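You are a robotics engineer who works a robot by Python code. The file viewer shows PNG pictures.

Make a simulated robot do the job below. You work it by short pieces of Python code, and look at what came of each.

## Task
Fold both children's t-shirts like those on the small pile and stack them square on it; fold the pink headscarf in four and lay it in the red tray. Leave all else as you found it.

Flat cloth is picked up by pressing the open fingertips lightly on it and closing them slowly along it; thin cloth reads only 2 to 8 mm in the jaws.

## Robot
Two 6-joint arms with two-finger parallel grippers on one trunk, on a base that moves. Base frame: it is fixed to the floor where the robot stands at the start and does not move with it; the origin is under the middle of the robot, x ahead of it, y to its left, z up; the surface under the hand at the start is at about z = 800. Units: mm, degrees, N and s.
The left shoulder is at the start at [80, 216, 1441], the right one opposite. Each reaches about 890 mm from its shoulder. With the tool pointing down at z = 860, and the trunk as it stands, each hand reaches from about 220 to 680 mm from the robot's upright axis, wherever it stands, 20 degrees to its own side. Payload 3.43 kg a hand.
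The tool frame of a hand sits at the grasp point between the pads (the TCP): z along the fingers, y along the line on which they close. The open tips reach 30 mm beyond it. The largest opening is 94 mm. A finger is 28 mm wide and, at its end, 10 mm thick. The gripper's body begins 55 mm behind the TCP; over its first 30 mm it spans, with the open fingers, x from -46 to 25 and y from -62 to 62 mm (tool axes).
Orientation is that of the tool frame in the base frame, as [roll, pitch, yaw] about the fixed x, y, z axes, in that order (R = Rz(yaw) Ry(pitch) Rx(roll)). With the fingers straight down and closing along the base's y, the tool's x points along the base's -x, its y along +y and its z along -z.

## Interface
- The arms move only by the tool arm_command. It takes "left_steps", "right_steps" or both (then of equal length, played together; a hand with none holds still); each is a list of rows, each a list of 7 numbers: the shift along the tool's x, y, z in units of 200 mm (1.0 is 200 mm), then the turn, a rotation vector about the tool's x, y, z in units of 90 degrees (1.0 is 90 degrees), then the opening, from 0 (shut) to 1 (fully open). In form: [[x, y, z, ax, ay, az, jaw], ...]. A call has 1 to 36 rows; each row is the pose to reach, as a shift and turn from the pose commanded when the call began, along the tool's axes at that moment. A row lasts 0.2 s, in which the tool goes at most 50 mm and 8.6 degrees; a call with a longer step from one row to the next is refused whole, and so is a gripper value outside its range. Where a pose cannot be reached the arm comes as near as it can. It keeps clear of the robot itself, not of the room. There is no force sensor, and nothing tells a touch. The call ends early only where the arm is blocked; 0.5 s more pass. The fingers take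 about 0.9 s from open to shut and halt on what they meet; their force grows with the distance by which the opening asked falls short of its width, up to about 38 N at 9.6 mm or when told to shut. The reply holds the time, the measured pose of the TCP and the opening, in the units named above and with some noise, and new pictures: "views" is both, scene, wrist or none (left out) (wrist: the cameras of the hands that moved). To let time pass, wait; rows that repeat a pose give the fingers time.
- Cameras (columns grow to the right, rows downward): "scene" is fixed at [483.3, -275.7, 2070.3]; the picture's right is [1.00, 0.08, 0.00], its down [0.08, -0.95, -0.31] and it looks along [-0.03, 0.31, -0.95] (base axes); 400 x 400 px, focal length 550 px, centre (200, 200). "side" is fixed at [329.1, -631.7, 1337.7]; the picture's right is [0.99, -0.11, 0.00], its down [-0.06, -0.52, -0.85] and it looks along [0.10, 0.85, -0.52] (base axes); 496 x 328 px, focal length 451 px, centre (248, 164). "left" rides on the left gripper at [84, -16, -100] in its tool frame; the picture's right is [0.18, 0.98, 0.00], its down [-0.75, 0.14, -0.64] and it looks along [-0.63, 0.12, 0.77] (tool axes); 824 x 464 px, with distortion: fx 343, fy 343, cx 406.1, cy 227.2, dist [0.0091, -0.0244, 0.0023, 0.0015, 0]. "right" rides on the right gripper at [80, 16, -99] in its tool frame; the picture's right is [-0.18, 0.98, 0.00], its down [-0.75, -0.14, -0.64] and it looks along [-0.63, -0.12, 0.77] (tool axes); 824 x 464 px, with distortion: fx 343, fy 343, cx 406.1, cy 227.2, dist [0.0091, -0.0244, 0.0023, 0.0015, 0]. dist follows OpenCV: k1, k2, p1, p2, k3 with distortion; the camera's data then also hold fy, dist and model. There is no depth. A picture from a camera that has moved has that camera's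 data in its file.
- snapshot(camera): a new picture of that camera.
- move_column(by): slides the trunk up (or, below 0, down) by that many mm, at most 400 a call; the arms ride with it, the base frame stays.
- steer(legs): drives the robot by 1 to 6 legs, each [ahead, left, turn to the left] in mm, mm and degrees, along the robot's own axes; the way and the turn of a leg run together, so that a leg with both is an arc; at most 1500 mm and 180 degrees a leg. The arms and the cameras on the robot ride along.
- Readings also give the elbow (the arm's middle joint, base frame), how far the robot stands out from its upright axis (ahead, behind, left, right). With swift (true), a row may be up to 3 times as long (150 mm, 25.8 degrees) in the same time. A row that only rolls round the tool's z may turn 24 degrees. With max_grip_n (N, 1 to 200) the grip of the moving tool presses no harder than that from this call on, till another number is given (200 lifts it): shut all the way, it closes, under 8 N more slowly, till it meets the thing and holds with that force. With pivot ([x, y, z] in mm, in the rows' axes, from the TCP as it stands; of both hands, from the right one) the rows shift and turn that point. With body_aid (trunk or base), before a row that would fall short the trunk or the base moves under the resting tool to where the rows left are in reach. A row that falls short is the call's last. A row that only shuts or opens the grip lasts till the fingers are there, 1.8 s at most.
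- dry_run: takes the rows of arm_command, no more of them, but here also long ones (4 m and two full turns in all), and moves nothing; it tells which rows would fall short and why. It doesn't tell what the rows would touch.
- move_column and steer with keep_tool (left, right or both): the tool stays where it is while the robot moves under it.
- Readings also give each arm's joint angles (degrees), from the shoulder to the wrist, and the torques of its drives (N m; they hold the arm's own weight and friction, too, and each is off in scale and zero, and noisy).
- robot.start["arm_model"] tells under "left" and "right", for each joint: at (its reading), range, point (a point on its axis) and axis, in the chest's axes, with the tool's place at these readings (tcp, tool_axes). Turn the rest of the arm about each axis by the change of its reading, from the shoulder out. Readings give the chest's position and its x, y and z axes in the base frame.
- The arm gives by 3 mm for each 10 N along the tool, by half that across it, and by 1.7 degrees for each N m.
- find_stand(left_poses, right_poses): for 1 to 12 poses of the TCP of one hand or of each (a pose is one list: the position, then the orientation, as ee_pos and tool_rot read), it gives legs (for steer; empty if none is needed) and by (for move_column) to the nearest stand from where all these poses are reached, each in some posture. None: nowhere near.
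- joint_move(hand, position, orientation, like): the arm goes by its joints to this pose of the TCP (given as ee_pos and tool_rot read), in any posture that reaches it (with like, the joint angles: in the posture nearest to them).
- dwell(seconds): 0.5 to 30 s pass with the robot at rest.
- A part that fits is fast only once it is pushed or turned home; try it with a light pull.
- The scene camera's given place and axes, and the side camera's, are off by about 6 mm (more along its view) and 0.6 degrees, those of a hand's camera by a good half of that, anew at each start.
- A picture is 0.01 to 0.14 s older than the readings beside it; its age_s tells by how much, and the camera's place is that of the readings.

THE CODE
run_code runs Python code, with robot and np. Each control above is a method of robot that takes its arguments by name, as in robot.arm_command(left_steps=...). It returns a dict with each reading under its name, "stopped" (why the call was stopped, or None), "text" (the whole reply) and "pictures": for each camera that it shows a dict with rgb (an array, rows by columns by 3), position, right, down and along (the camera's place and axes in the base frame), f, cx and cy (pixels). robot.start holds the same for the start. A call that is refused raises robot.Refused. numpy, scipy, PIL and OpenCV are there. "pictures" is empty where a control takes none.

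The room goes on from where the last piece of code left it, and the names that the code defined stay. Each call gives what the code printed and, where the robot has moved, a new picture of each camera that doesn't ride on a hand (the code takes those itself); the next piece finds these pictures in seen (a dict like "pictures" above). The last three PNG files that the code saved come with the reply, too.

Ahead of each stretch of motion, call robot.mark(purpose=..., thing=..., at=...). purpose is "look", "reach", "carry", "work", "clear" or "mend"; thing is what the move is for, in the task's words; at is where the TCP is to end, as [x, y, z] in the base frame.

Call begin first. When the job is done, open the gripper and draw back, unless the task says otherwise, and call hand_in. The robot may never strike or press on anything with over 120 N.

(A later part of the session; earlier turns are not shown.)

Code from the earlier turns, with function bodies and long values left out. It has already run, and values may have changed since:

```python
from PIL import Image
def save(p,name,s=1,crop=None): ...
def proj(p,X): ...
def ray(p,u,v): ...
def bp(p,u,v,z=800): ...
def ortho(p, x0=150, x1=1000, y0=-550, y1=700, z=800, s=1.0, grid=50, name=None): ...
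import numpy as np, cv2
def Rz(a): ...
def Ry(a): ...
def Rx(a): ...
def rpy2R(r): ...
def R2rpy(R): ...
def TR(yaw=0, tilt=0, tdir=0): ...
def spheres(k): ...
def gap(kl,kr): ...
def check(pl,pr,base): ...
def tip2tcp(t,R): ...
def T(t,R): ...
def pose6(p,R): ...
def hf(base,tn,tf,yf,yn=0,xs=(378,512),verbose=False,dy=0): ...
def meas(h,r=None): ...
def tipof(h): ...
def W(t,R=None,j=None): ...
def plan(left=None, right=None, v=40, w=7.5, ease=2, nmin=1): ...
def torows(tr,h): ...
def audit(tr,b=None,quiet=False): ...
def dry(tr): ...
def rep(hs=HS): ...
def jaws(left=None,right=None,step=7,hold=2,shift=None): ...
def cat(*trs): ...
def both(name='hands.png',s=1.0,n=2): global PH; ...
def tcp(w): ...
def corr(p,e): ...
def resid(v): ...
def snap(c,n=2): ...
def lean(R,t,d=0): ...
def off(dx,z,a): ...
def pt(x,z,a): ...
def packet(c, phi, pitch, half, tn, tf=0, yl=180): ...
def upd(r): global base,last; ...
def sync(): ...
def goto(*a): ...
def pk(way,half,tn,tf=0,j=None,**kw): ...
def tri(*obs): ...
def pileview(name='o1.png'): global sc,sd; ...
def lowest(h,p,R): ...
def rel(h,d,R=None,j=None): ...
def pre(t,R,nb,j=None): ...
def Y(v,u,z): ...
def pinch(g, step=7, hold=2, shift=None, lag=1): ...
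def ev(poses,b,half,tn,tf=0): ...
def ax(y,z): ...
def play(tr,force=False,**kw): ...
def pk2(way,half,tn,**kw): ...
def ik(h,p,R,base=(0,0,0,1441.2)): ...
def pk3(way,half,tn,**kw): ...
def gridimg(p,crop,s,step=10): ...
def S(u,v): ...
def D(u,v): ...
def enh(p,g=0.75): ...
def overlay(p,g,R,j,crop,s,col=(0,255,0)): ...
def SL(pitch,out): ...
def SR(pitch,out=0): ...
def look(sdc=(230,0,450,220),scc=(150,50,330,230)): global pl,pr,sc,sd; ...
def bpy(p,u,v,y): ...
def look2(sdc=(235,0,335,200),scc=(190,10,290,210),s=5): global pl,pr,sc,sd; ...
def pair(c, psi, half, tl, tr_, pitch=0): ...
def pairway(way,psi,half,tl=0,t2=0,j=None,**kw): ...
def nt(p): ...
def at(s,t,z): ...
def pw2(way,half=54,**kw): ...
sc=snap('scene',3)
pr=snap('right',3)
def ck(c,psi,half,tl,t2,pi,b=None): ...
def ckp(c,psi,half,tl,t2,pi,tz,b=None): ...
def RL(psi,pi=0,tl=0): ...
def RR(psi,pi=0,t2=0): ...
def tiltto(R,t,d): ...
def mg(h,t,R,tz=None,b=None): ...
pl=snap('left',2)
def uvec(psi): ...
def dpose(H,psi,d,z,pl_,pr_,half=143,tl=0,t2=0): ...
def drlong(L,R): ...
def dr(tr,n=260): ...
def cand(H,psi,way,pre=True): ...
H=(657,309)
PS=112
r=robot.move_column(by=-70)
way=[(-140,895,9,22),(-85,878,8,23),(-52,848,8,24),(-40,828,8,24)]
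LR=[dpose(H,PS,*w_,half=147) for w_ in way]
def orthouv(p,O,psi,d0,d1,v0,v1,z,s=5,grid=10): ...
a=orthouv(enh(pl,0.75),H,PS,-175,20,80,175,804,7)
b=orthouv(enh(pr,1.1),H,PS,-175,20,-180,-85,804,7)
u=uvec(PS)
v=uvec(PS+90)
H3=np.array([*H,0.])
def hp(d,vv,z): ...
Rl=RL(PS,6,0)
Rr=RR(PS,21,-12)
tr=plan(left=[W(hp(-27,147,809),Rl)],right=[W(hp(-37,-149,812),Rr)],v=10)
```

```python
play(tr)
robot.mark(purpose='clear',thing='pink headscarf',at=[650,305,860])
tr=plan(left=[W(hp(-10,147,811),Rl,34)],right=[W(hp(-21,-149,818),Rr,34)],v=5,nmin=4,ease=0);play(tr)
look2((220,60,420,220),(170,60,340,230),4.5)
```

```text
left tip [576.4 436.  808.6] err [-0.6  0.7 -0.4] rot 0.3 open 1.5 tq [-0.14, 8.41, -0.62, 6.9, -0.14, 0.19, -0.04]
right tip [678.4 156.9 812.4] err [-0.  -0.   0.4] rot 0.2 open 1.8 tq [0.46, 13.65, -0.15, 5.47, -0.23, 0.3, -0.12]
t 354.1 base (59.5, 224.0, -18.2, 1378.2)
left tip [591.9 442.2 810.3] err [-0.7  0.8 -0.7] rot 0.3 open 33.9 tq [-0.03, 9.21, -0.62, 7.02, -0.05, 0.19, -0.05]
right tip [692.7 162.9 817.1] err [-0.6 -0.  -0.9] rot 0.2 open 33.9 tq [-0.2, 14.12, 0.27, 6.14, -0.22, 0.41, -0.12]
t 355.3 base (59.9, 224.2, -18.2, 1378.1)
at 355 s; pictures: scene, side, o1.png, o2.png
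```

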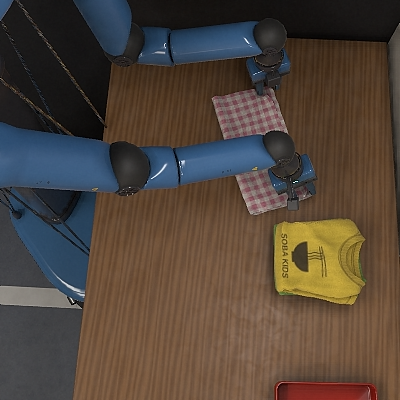

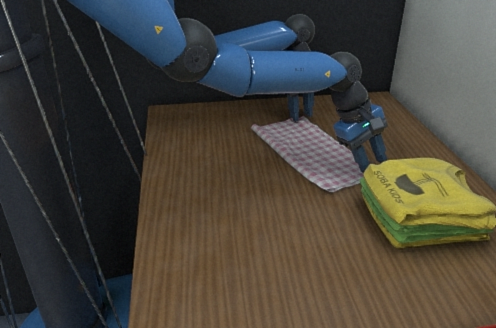

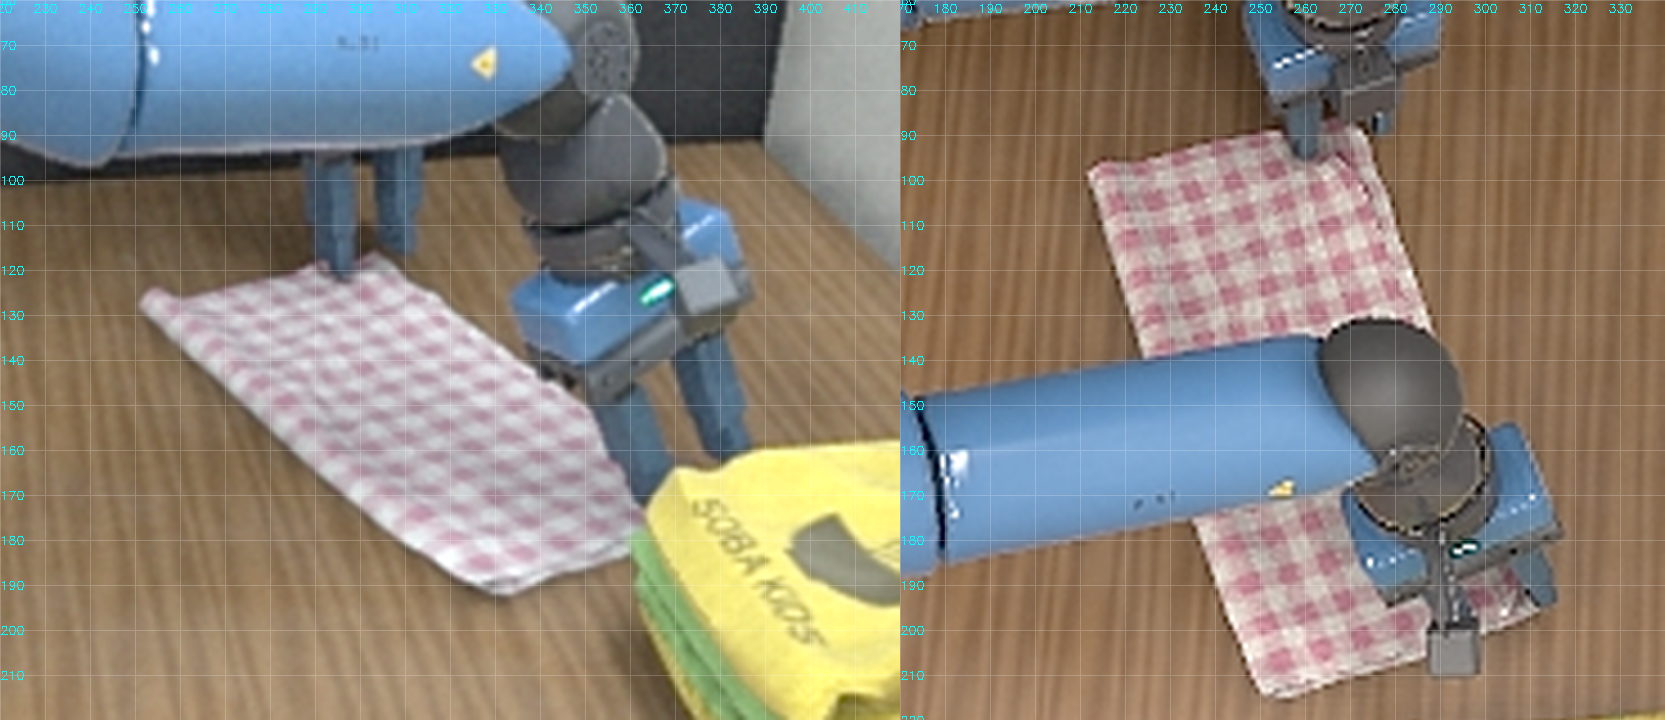

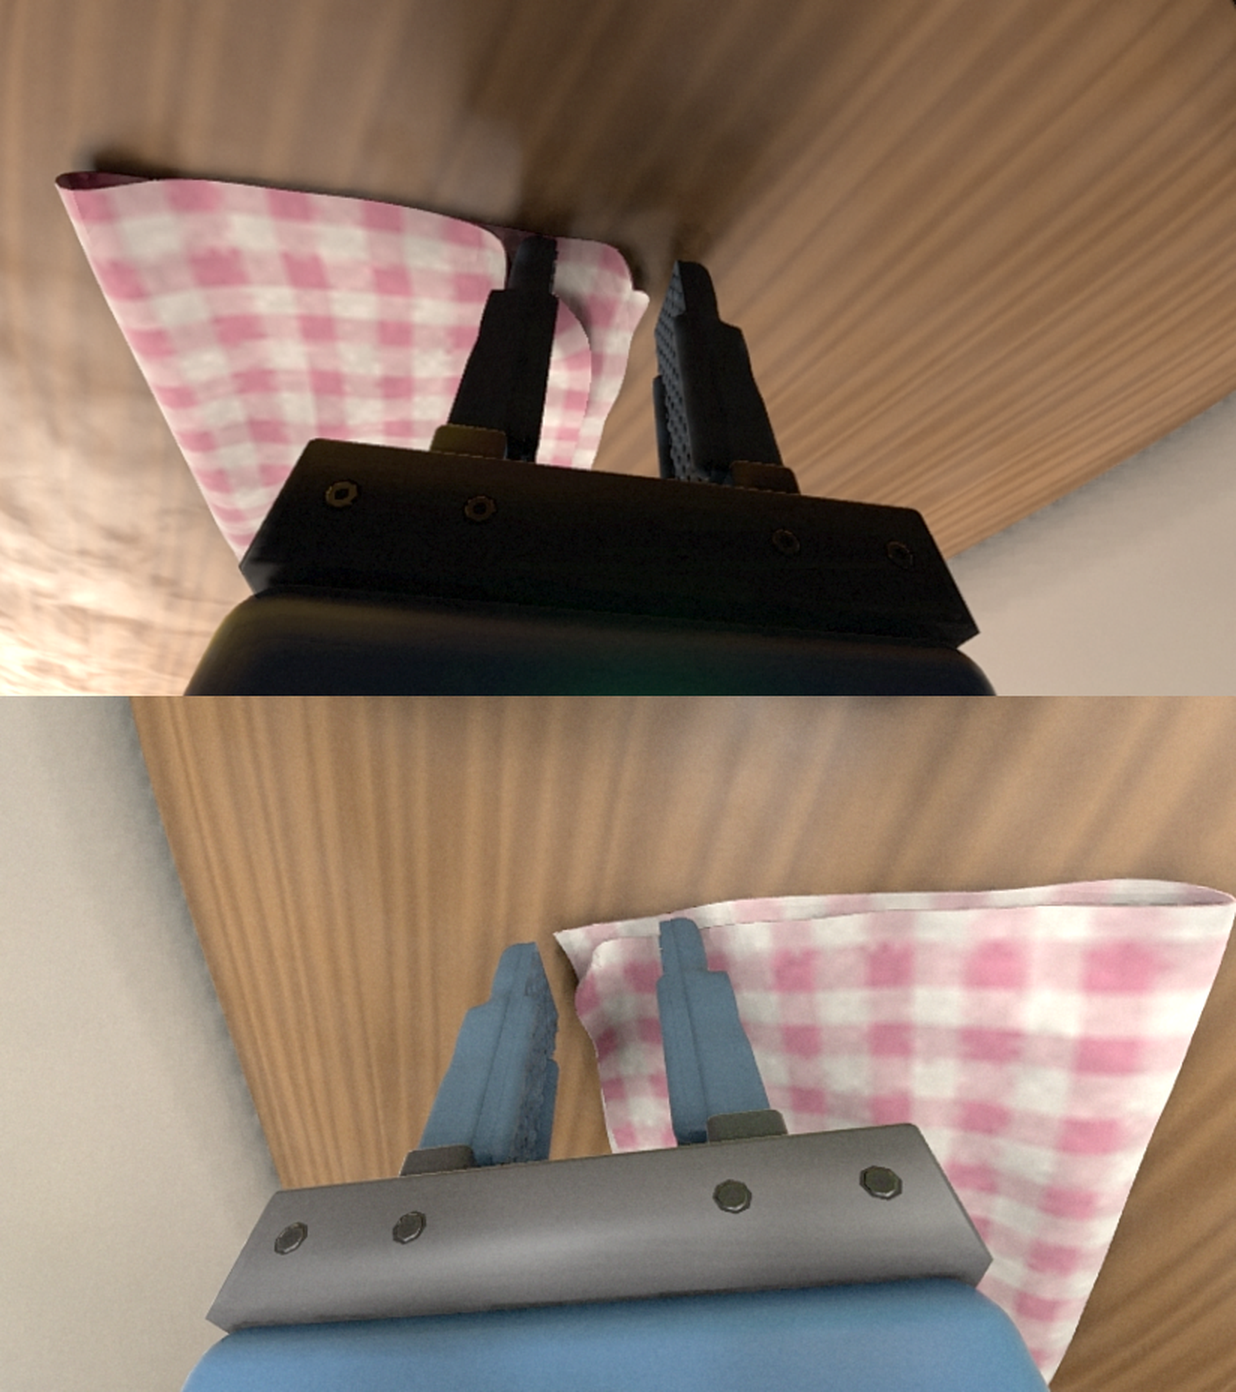

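```python
PR=22
lq,rq=pair(hp(-84,-2,850),PR,54,0,12,0)
L=[W(hp(-4,147,835),RL(108,5,0),38),W(hp(0,110,870),RL(75,2,0),50),W(hp(-12,45,868),RL(40,0,0),54),W(lq[0],lq[1],54)]
R=[W(hp(-22,-147,845),RR(110,20,-12),38),W(hp(-75,-115,880),RR(85,14,-2),50),W(hp(-130,-55,872),RR(48,5,8),54),W(rq[0],rq[1],54)]
tr=plan(left=L,right=R,v=30,w=8);audit(tr);print(dr(tr,500))
print([lowest('right',p_,R_)[2].tolist() for p_,R_,j in tr['right']][:9])
```

```text
rows 16 margins L,R,gap [ 6. 11.  8.] at [ 8 15 15]
every row is in reach
[[633.0, 100.0, 929.0], [631.0, 103.0, 949.0], [618.0, 107.0, 964.0], [602.0, 111.0, 973.0], [585.0, 115.0, 979.0], [568.0, 120.0, 982.0], [549.0, 127.0, 982.0], [516.0, 91.0, 979.0], [492.0, 105.0, 975.0]]
at 355 s; pictures: scene, side
```

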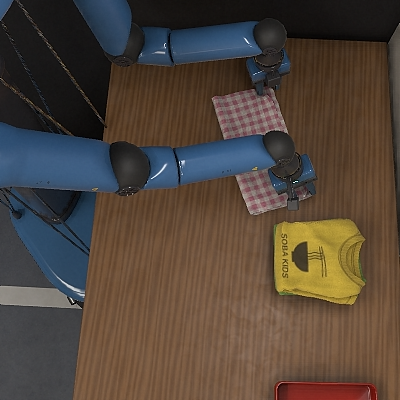

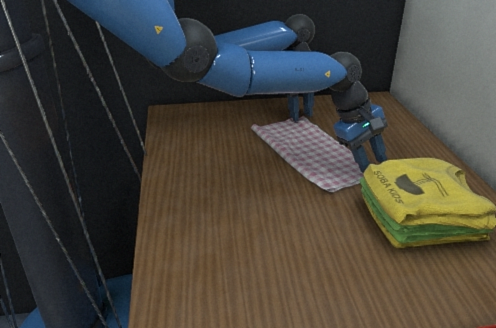

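```python
robot.mark(purpose='reach',thing='pink headscarf',at=[579,276,832])
play({h:tr[h][:4] for h in tr})
look2((220,60,420,220),(170,60,340,230),4.5)
a=orthouv(enh(pl,0.7),H,PS,-120,30,70,180,804,7)
Image.fromarray(a).save('o3.png')
```

```text
left tip [606.4 432.1 859.2] err [-1.1  0.7  0.2] rot 0.2 open 44.7 tq [0.06, 10.93, -0.64, 6.3, 0.04, 0.21, -0.02]
right tip [665.1 168.2 869. ] err [-0.8 -0.2 -0.2] rot 0.2 open 44.1 tq [0.28, 14.11, 0.1, 5.83, -0.18, 0.34, -0.05]
t 356.6 base (59.5, 223.7, -18.2, 1378.1)
at 357 s; pictures: scene, side, o1.png, o2.png, o3.png
```

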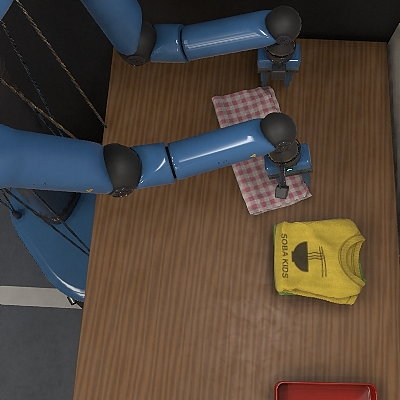

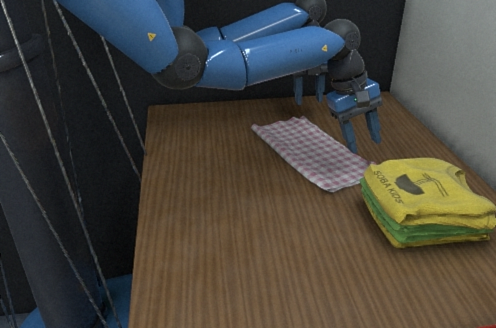

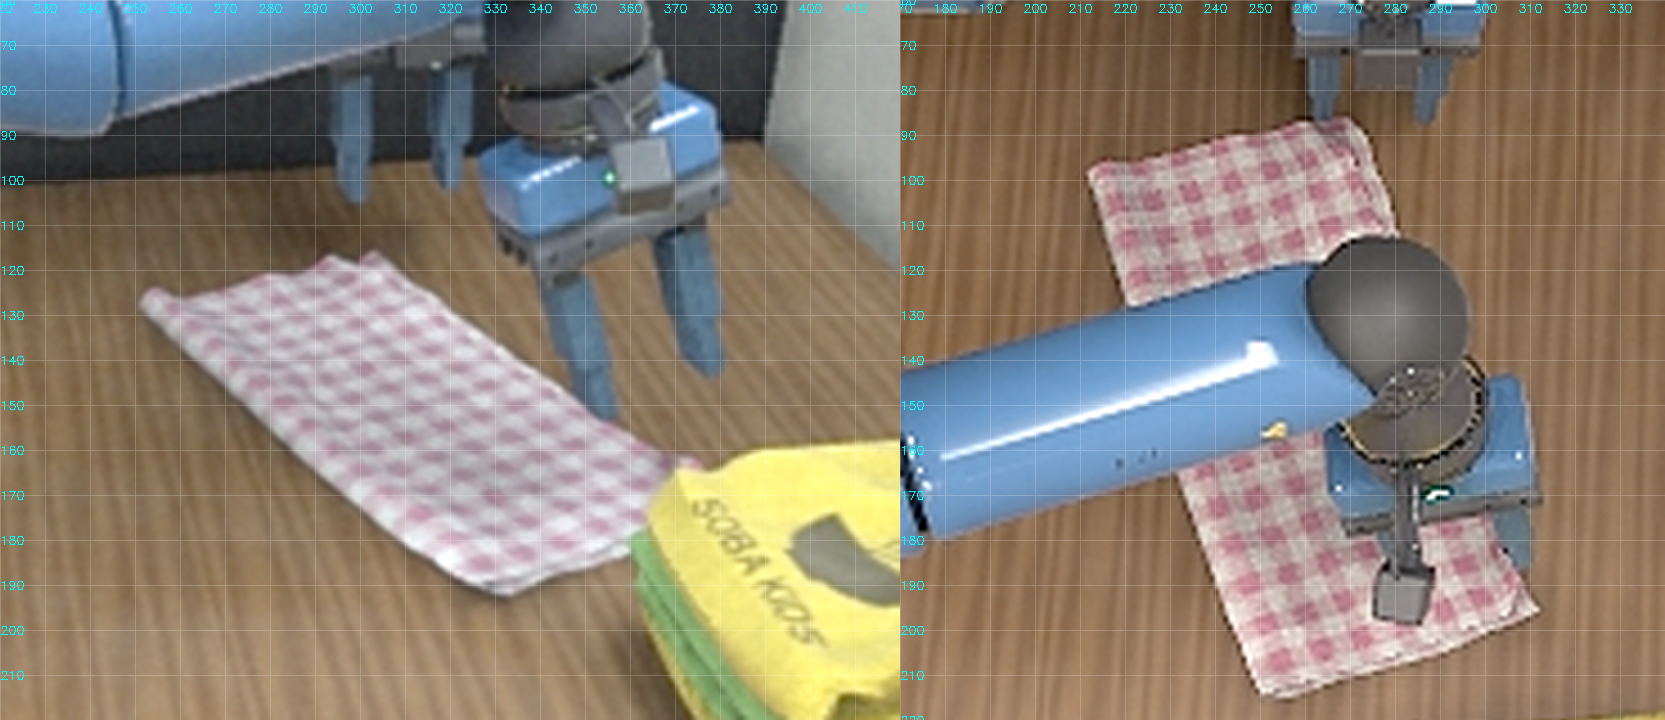

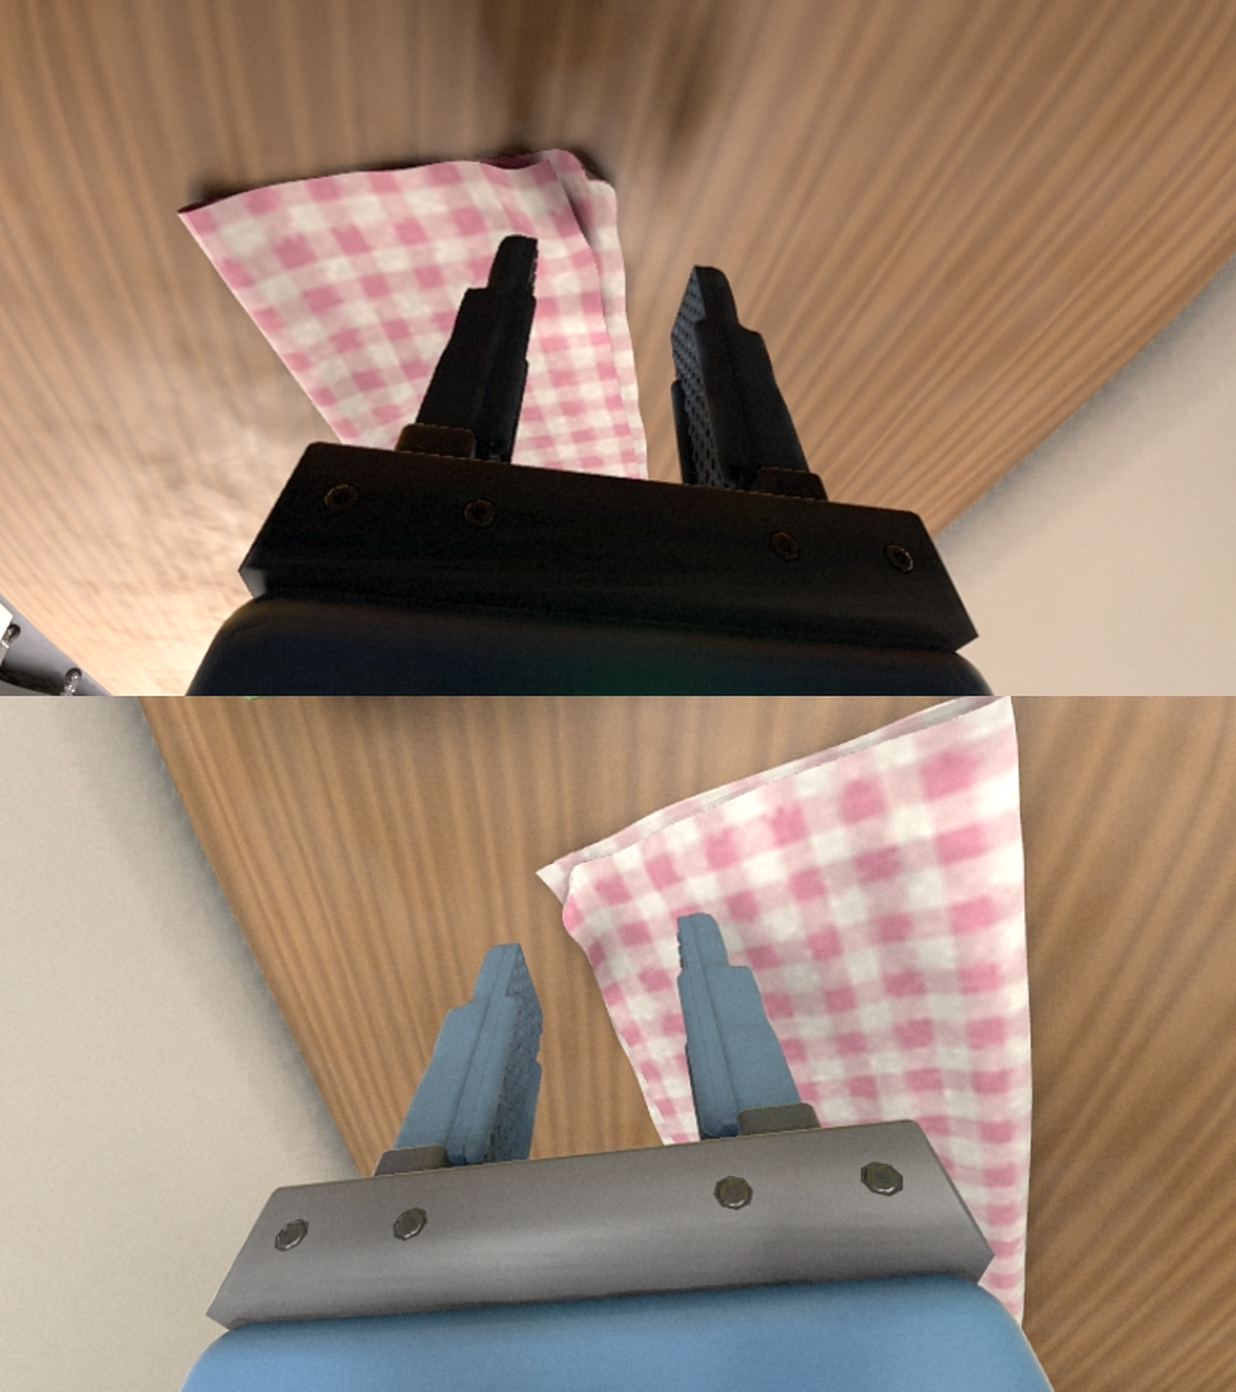

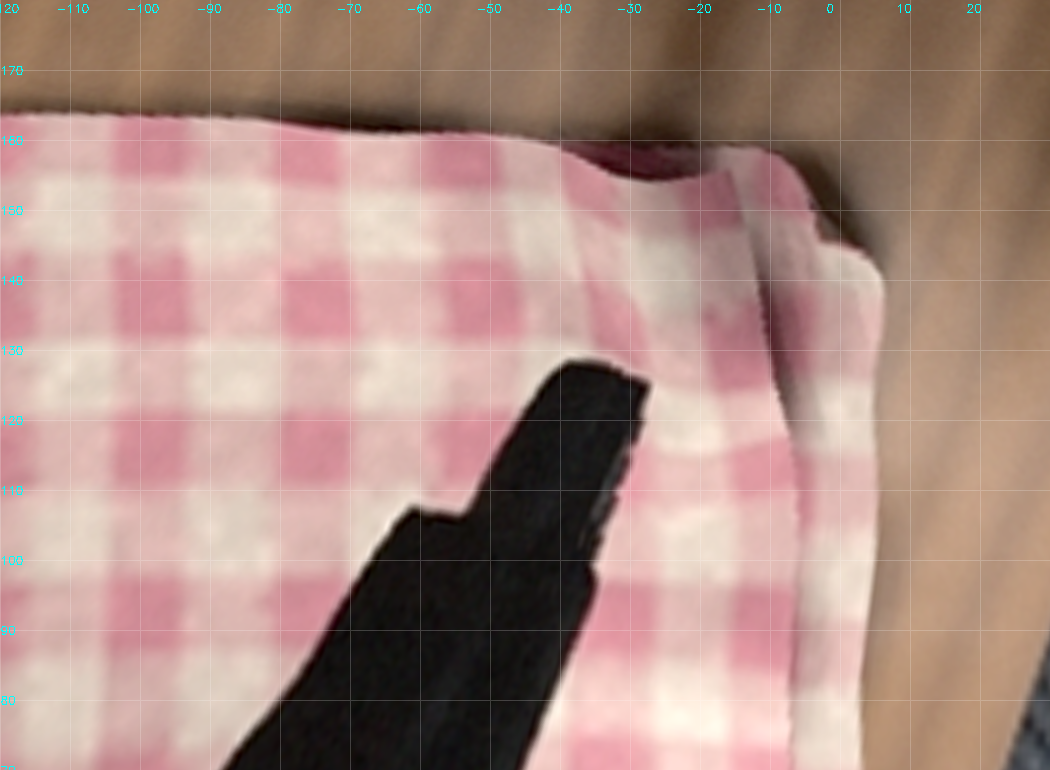

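```python
play({h:tr[h][4:] for h in tr})
look2((220,60,420,220),(170,60,340,230),4.5)
a=orthouv(enh(pl,0.8),H,PS,-180,20,-180,180,803,3.2,20);b=orthouv(enh(pr,1),H,PS,-180,20,-180,180,803,3.2,20);c=orthouv(enh(sc,0.9),H,PS,-180,20,-180,180,803,3.2,20)
Image.fromarray(np.hstack([a,b,c])).save('o3.png')
```

```text
left tip [630.  296.6 849.6] err [ 0.2  0.7 -0.4] rot 0.2 open 53.7 tq [-0.02, 13.02, -0.58, 6.96, 0.06, 0.09, -0.02]
right tip [529.8 254.7 849.5] err [ 0.1 -0.8 -0.4] rot 0.3 open 54.0 tq [-0.33, 11.78, 0.08, 5.59, -0.18, 0.41, -0.03]
t 359.5 base (59.8, 223.8, -18.2, 1378.2)
at 359 s; pictures: scene, side, o1.png, o2.png, o3.png
```

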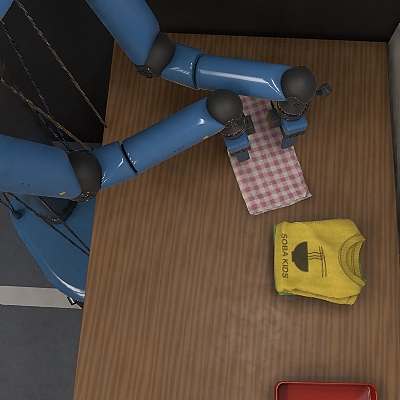

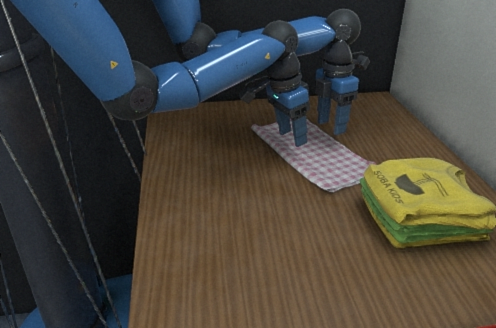

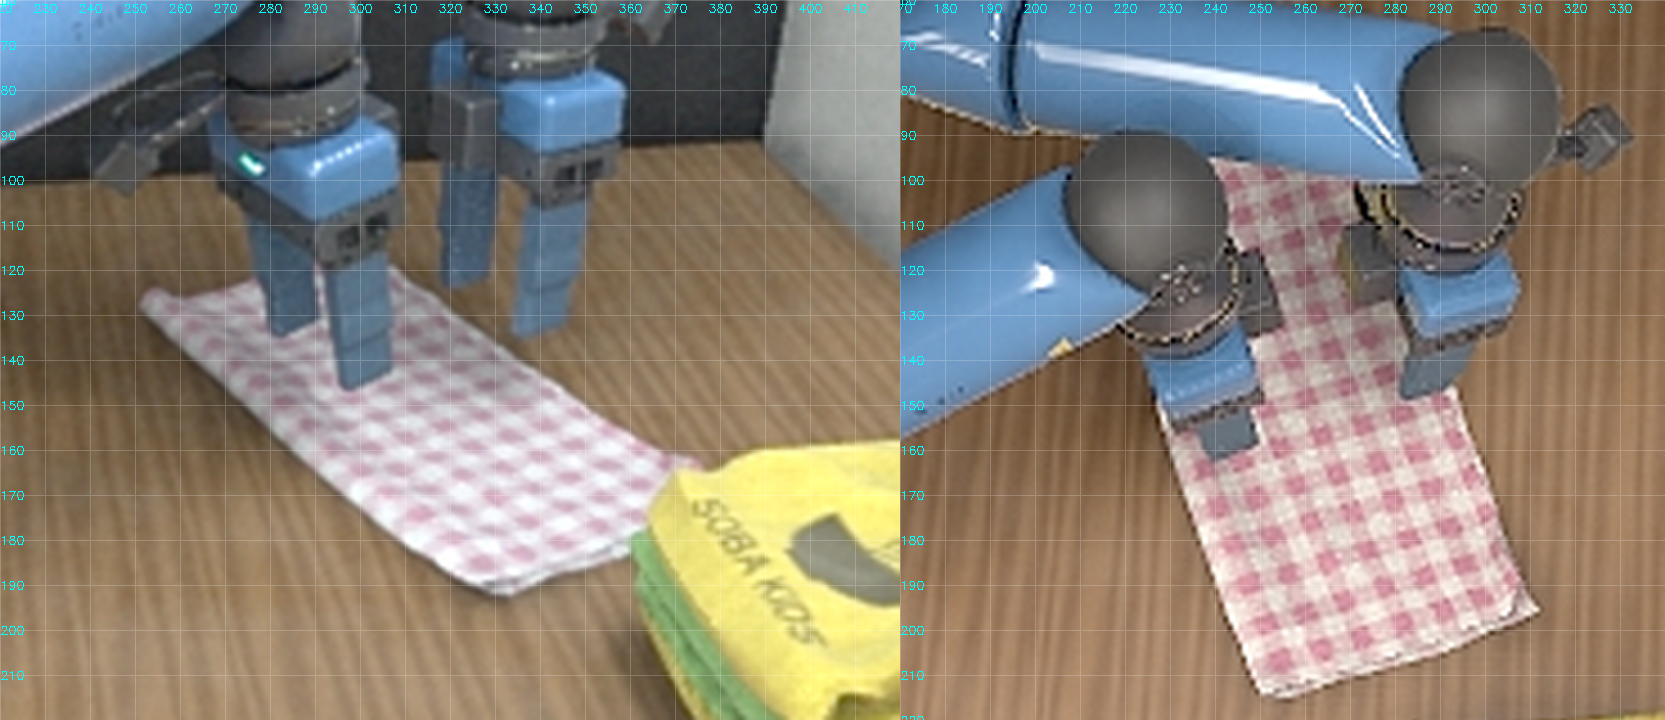

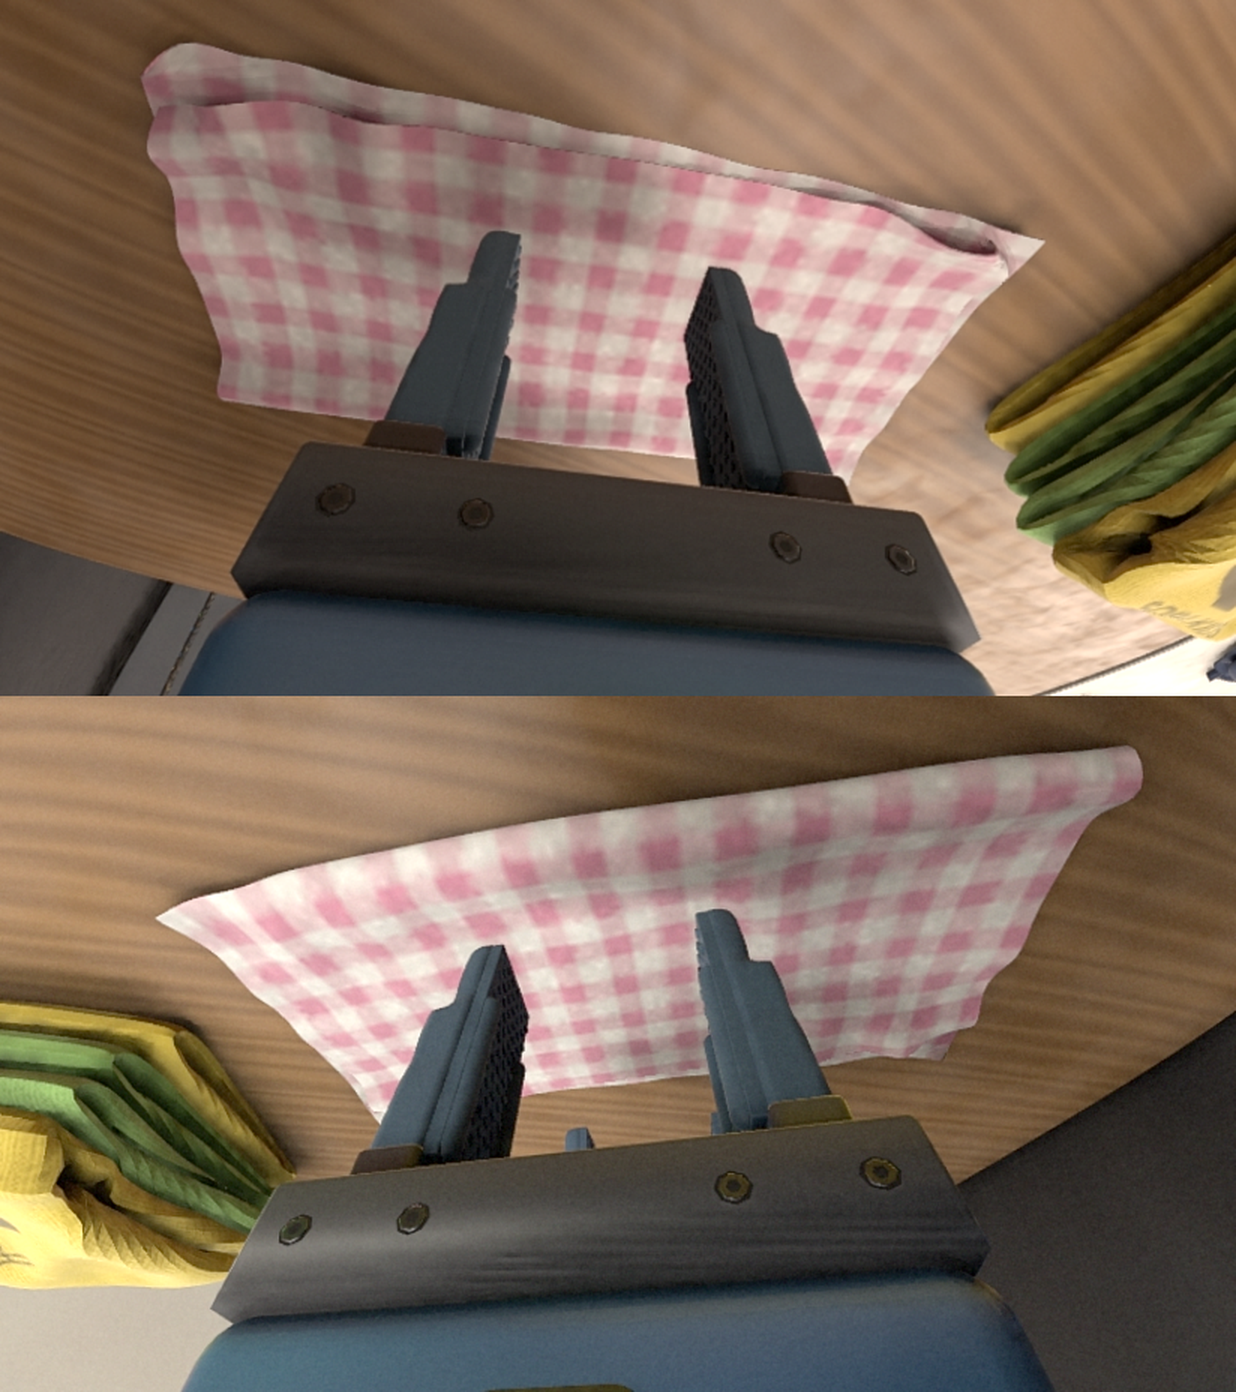

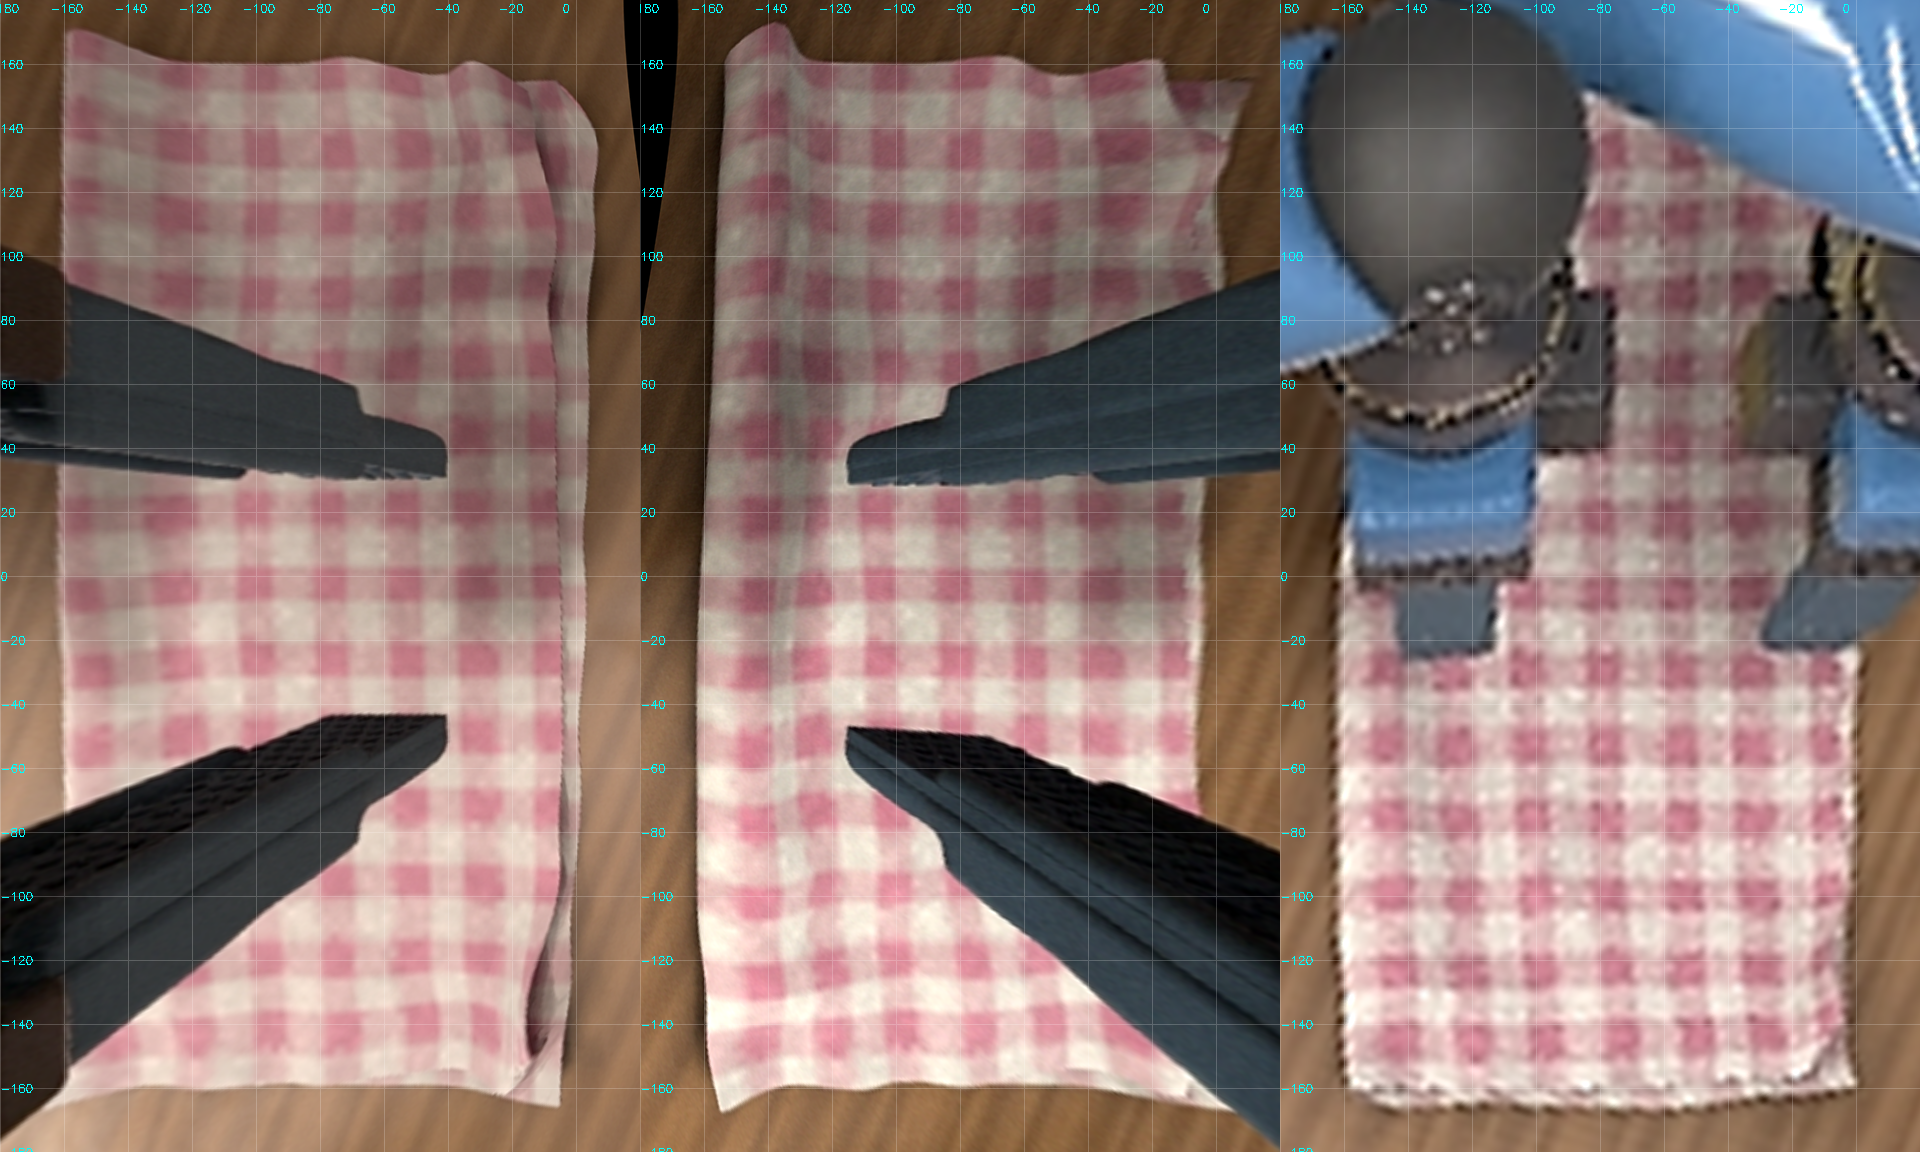

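```python
lq,rq=pair(hp(-85,0,799.6),PR,54,0,12,0)
tl_,tr_=lq[0],rq[0]+[0,0,2.8]
robot.mark(purpose='reach',thing='pink headscarf',at=[578,277,830])
t1=plan(left=[W(tl_+[0,0,14],lq[1],54),W(tl_,lq[1],54)],right=[W(tr_+[0,0,14],rq[1],54),W(tr_,rq[1],54)],v=16);audit(t1);play(t1)
t2_=pinch(['left','right'],step=5.5,hold=3,shift={'left':[0,0,0.3],'right':[0,0,0.3]},lag=1)
print(len(t2_['left']))
pl=snap('left',1);pr=snap('right',1)
save(np.vstack([enh(pl)['rgb'],enh(pr)['rgb']]),'o2.png',1.3)
```

```text
rows 6 margins L,R,gap [10. 10.  9.] at [0 3 0]
left tip [627.8 297.9 802. ] err [-0.5  0.5  2.4] rot 0.2 open 53.7 tq [-0.63, 10.71, -0.56, 5.06, 0.07, -0.12, -0.04]
right tip [527.7 257.1 804.3] err [-0.3  0.2  2. ] rot 0.1 open 54.0 tq [-0.33, 9.47, 0.13, 4.22, 0.01, 0.14, -0.09]
t 361.0 base (58.3, 223.9, -18.2, 1378.4)
14
at 361 s; pictures: scene, side, o2.png
```

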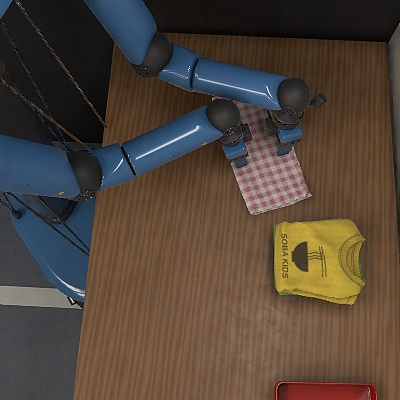

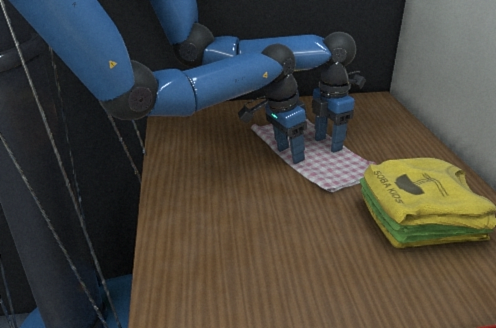

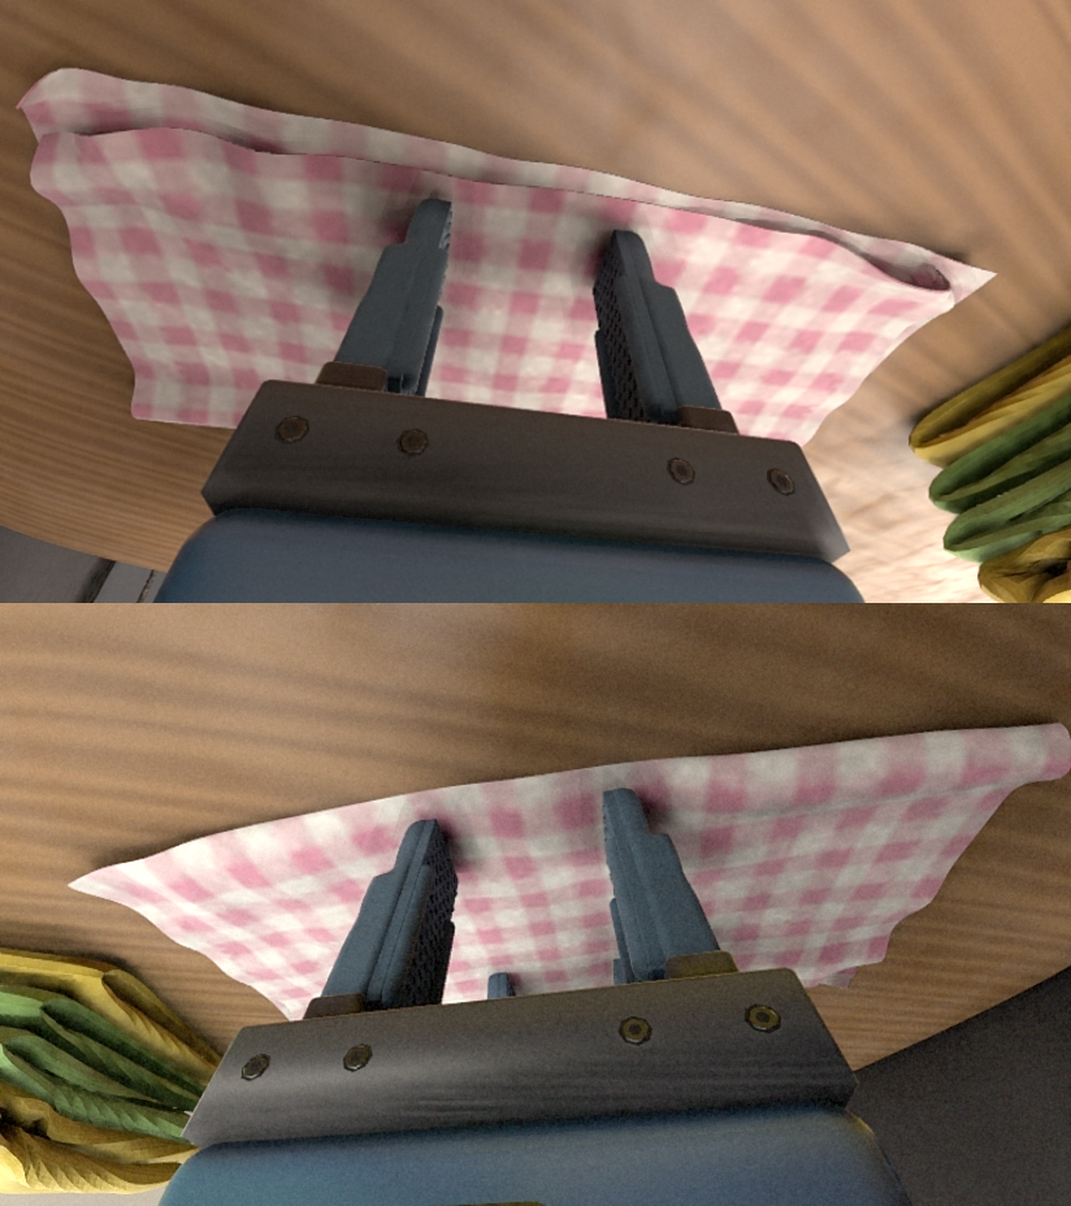

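```python
t2_=pinch(['left','right'],step=5.5,hold=3,shift={'left':u*2.2,'right':u*2.2},lag=0)
play({h:t2_[h][:5] for h in t2_})
pl=snap('left',2);pr=snap('right',2)
save(np.vstack([enh(pl)['rgb'][40:320,200:640],enh(pr)['rgb'][40:320,200:640]]),'o2.png',2.5)
```

```text
left tip [629.1 298.1 802. ] err [-0.4  0.3  2.4] rot 0.4 open 24.9 tq [-0.49, 11.17, -0.67, 5.37, 0.01, 0.3, -0.05]
right tip [528.2 257.1 804.4] err [-1.  -0.1  2. ] rot 0.2 open 24.9 tq [-0.99, 9.49, 0.3, 4.81, 0.06, 0.28, -0.07]
t 368.3 base (58.4, 223.8, -18.2, 1378.2)
at 368 s; pictures: scene, side, o2.png
```

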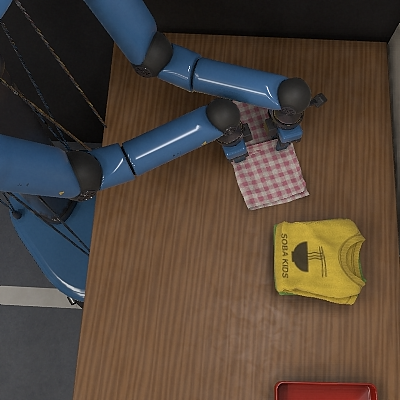

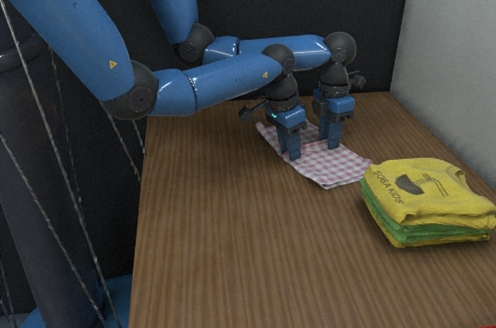

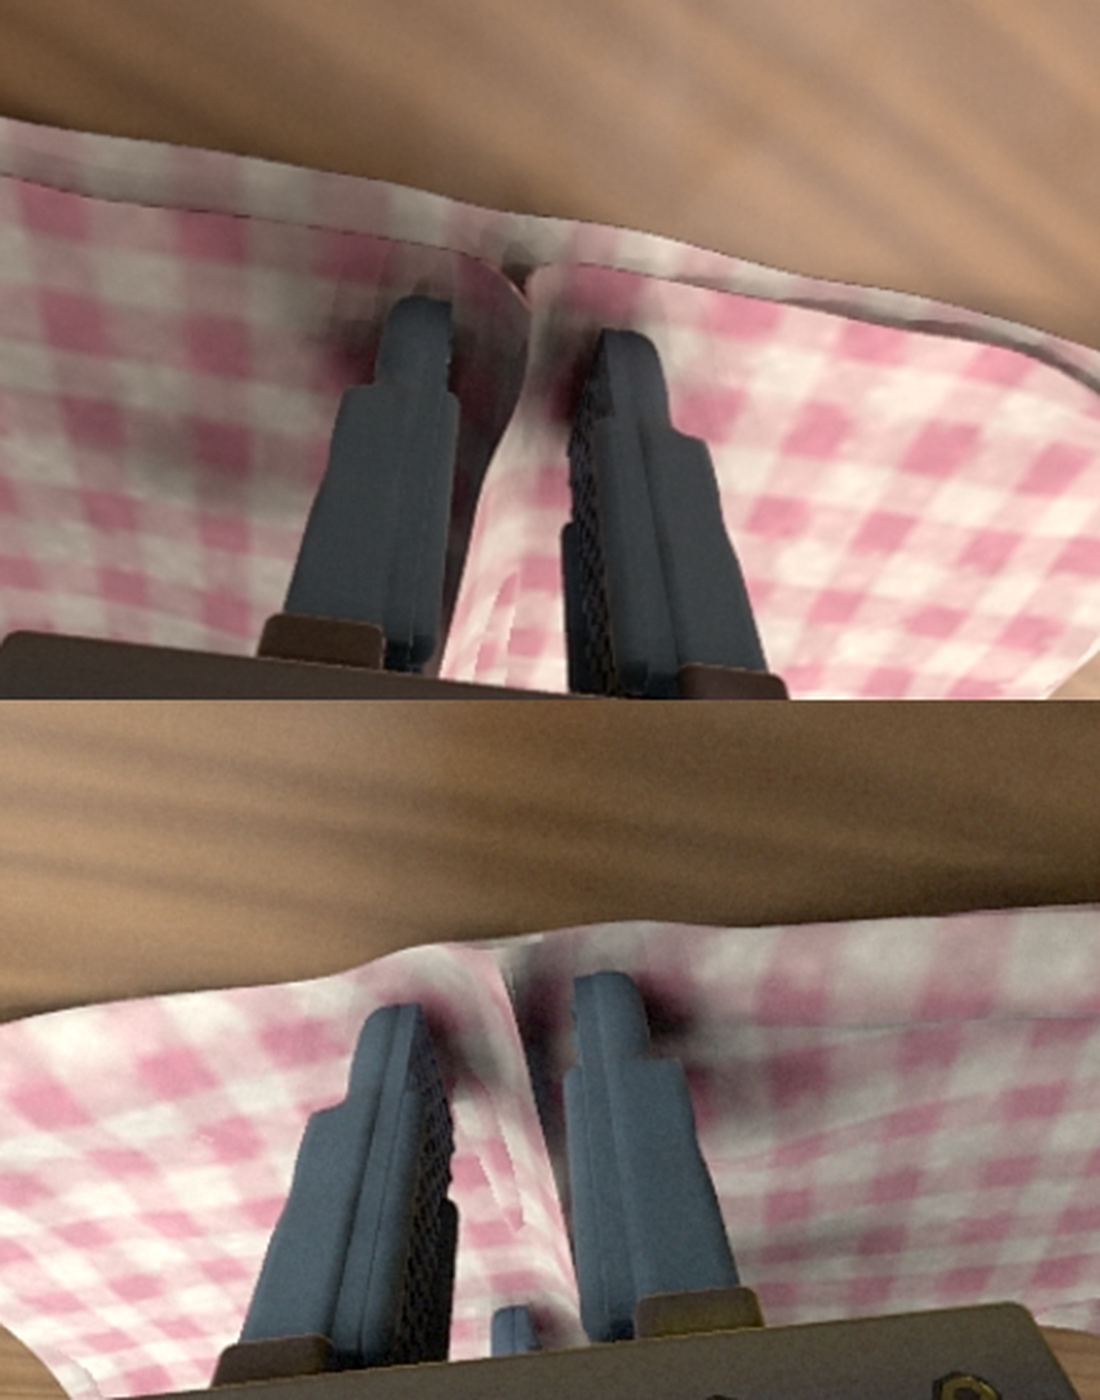

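```python
sc=snap('scene',3);sd=snap('side',3)
a=orthouv(enh(pl,0.7),H,PS,-80,20,-180,180,802,4,20);b=orthouv(enh(pr,1),H,PS,-180,-80,-180,180,803,4,20);c=orthouv(enh(sc,0.9),H,PS,-180,20,-180,180,803,4,20)
Image.fromarray(np.hstack([a,b,c])).save('o3.png')
save(enh(pl,0.5),'o1.png',7,crop=(330,90,500,260))
save(enh(sd,0.9),'o2.png',8,crop=(245,110,385,200))
```

```text
at 368 s; pictures: o3.png, o1.png, o2.png
```

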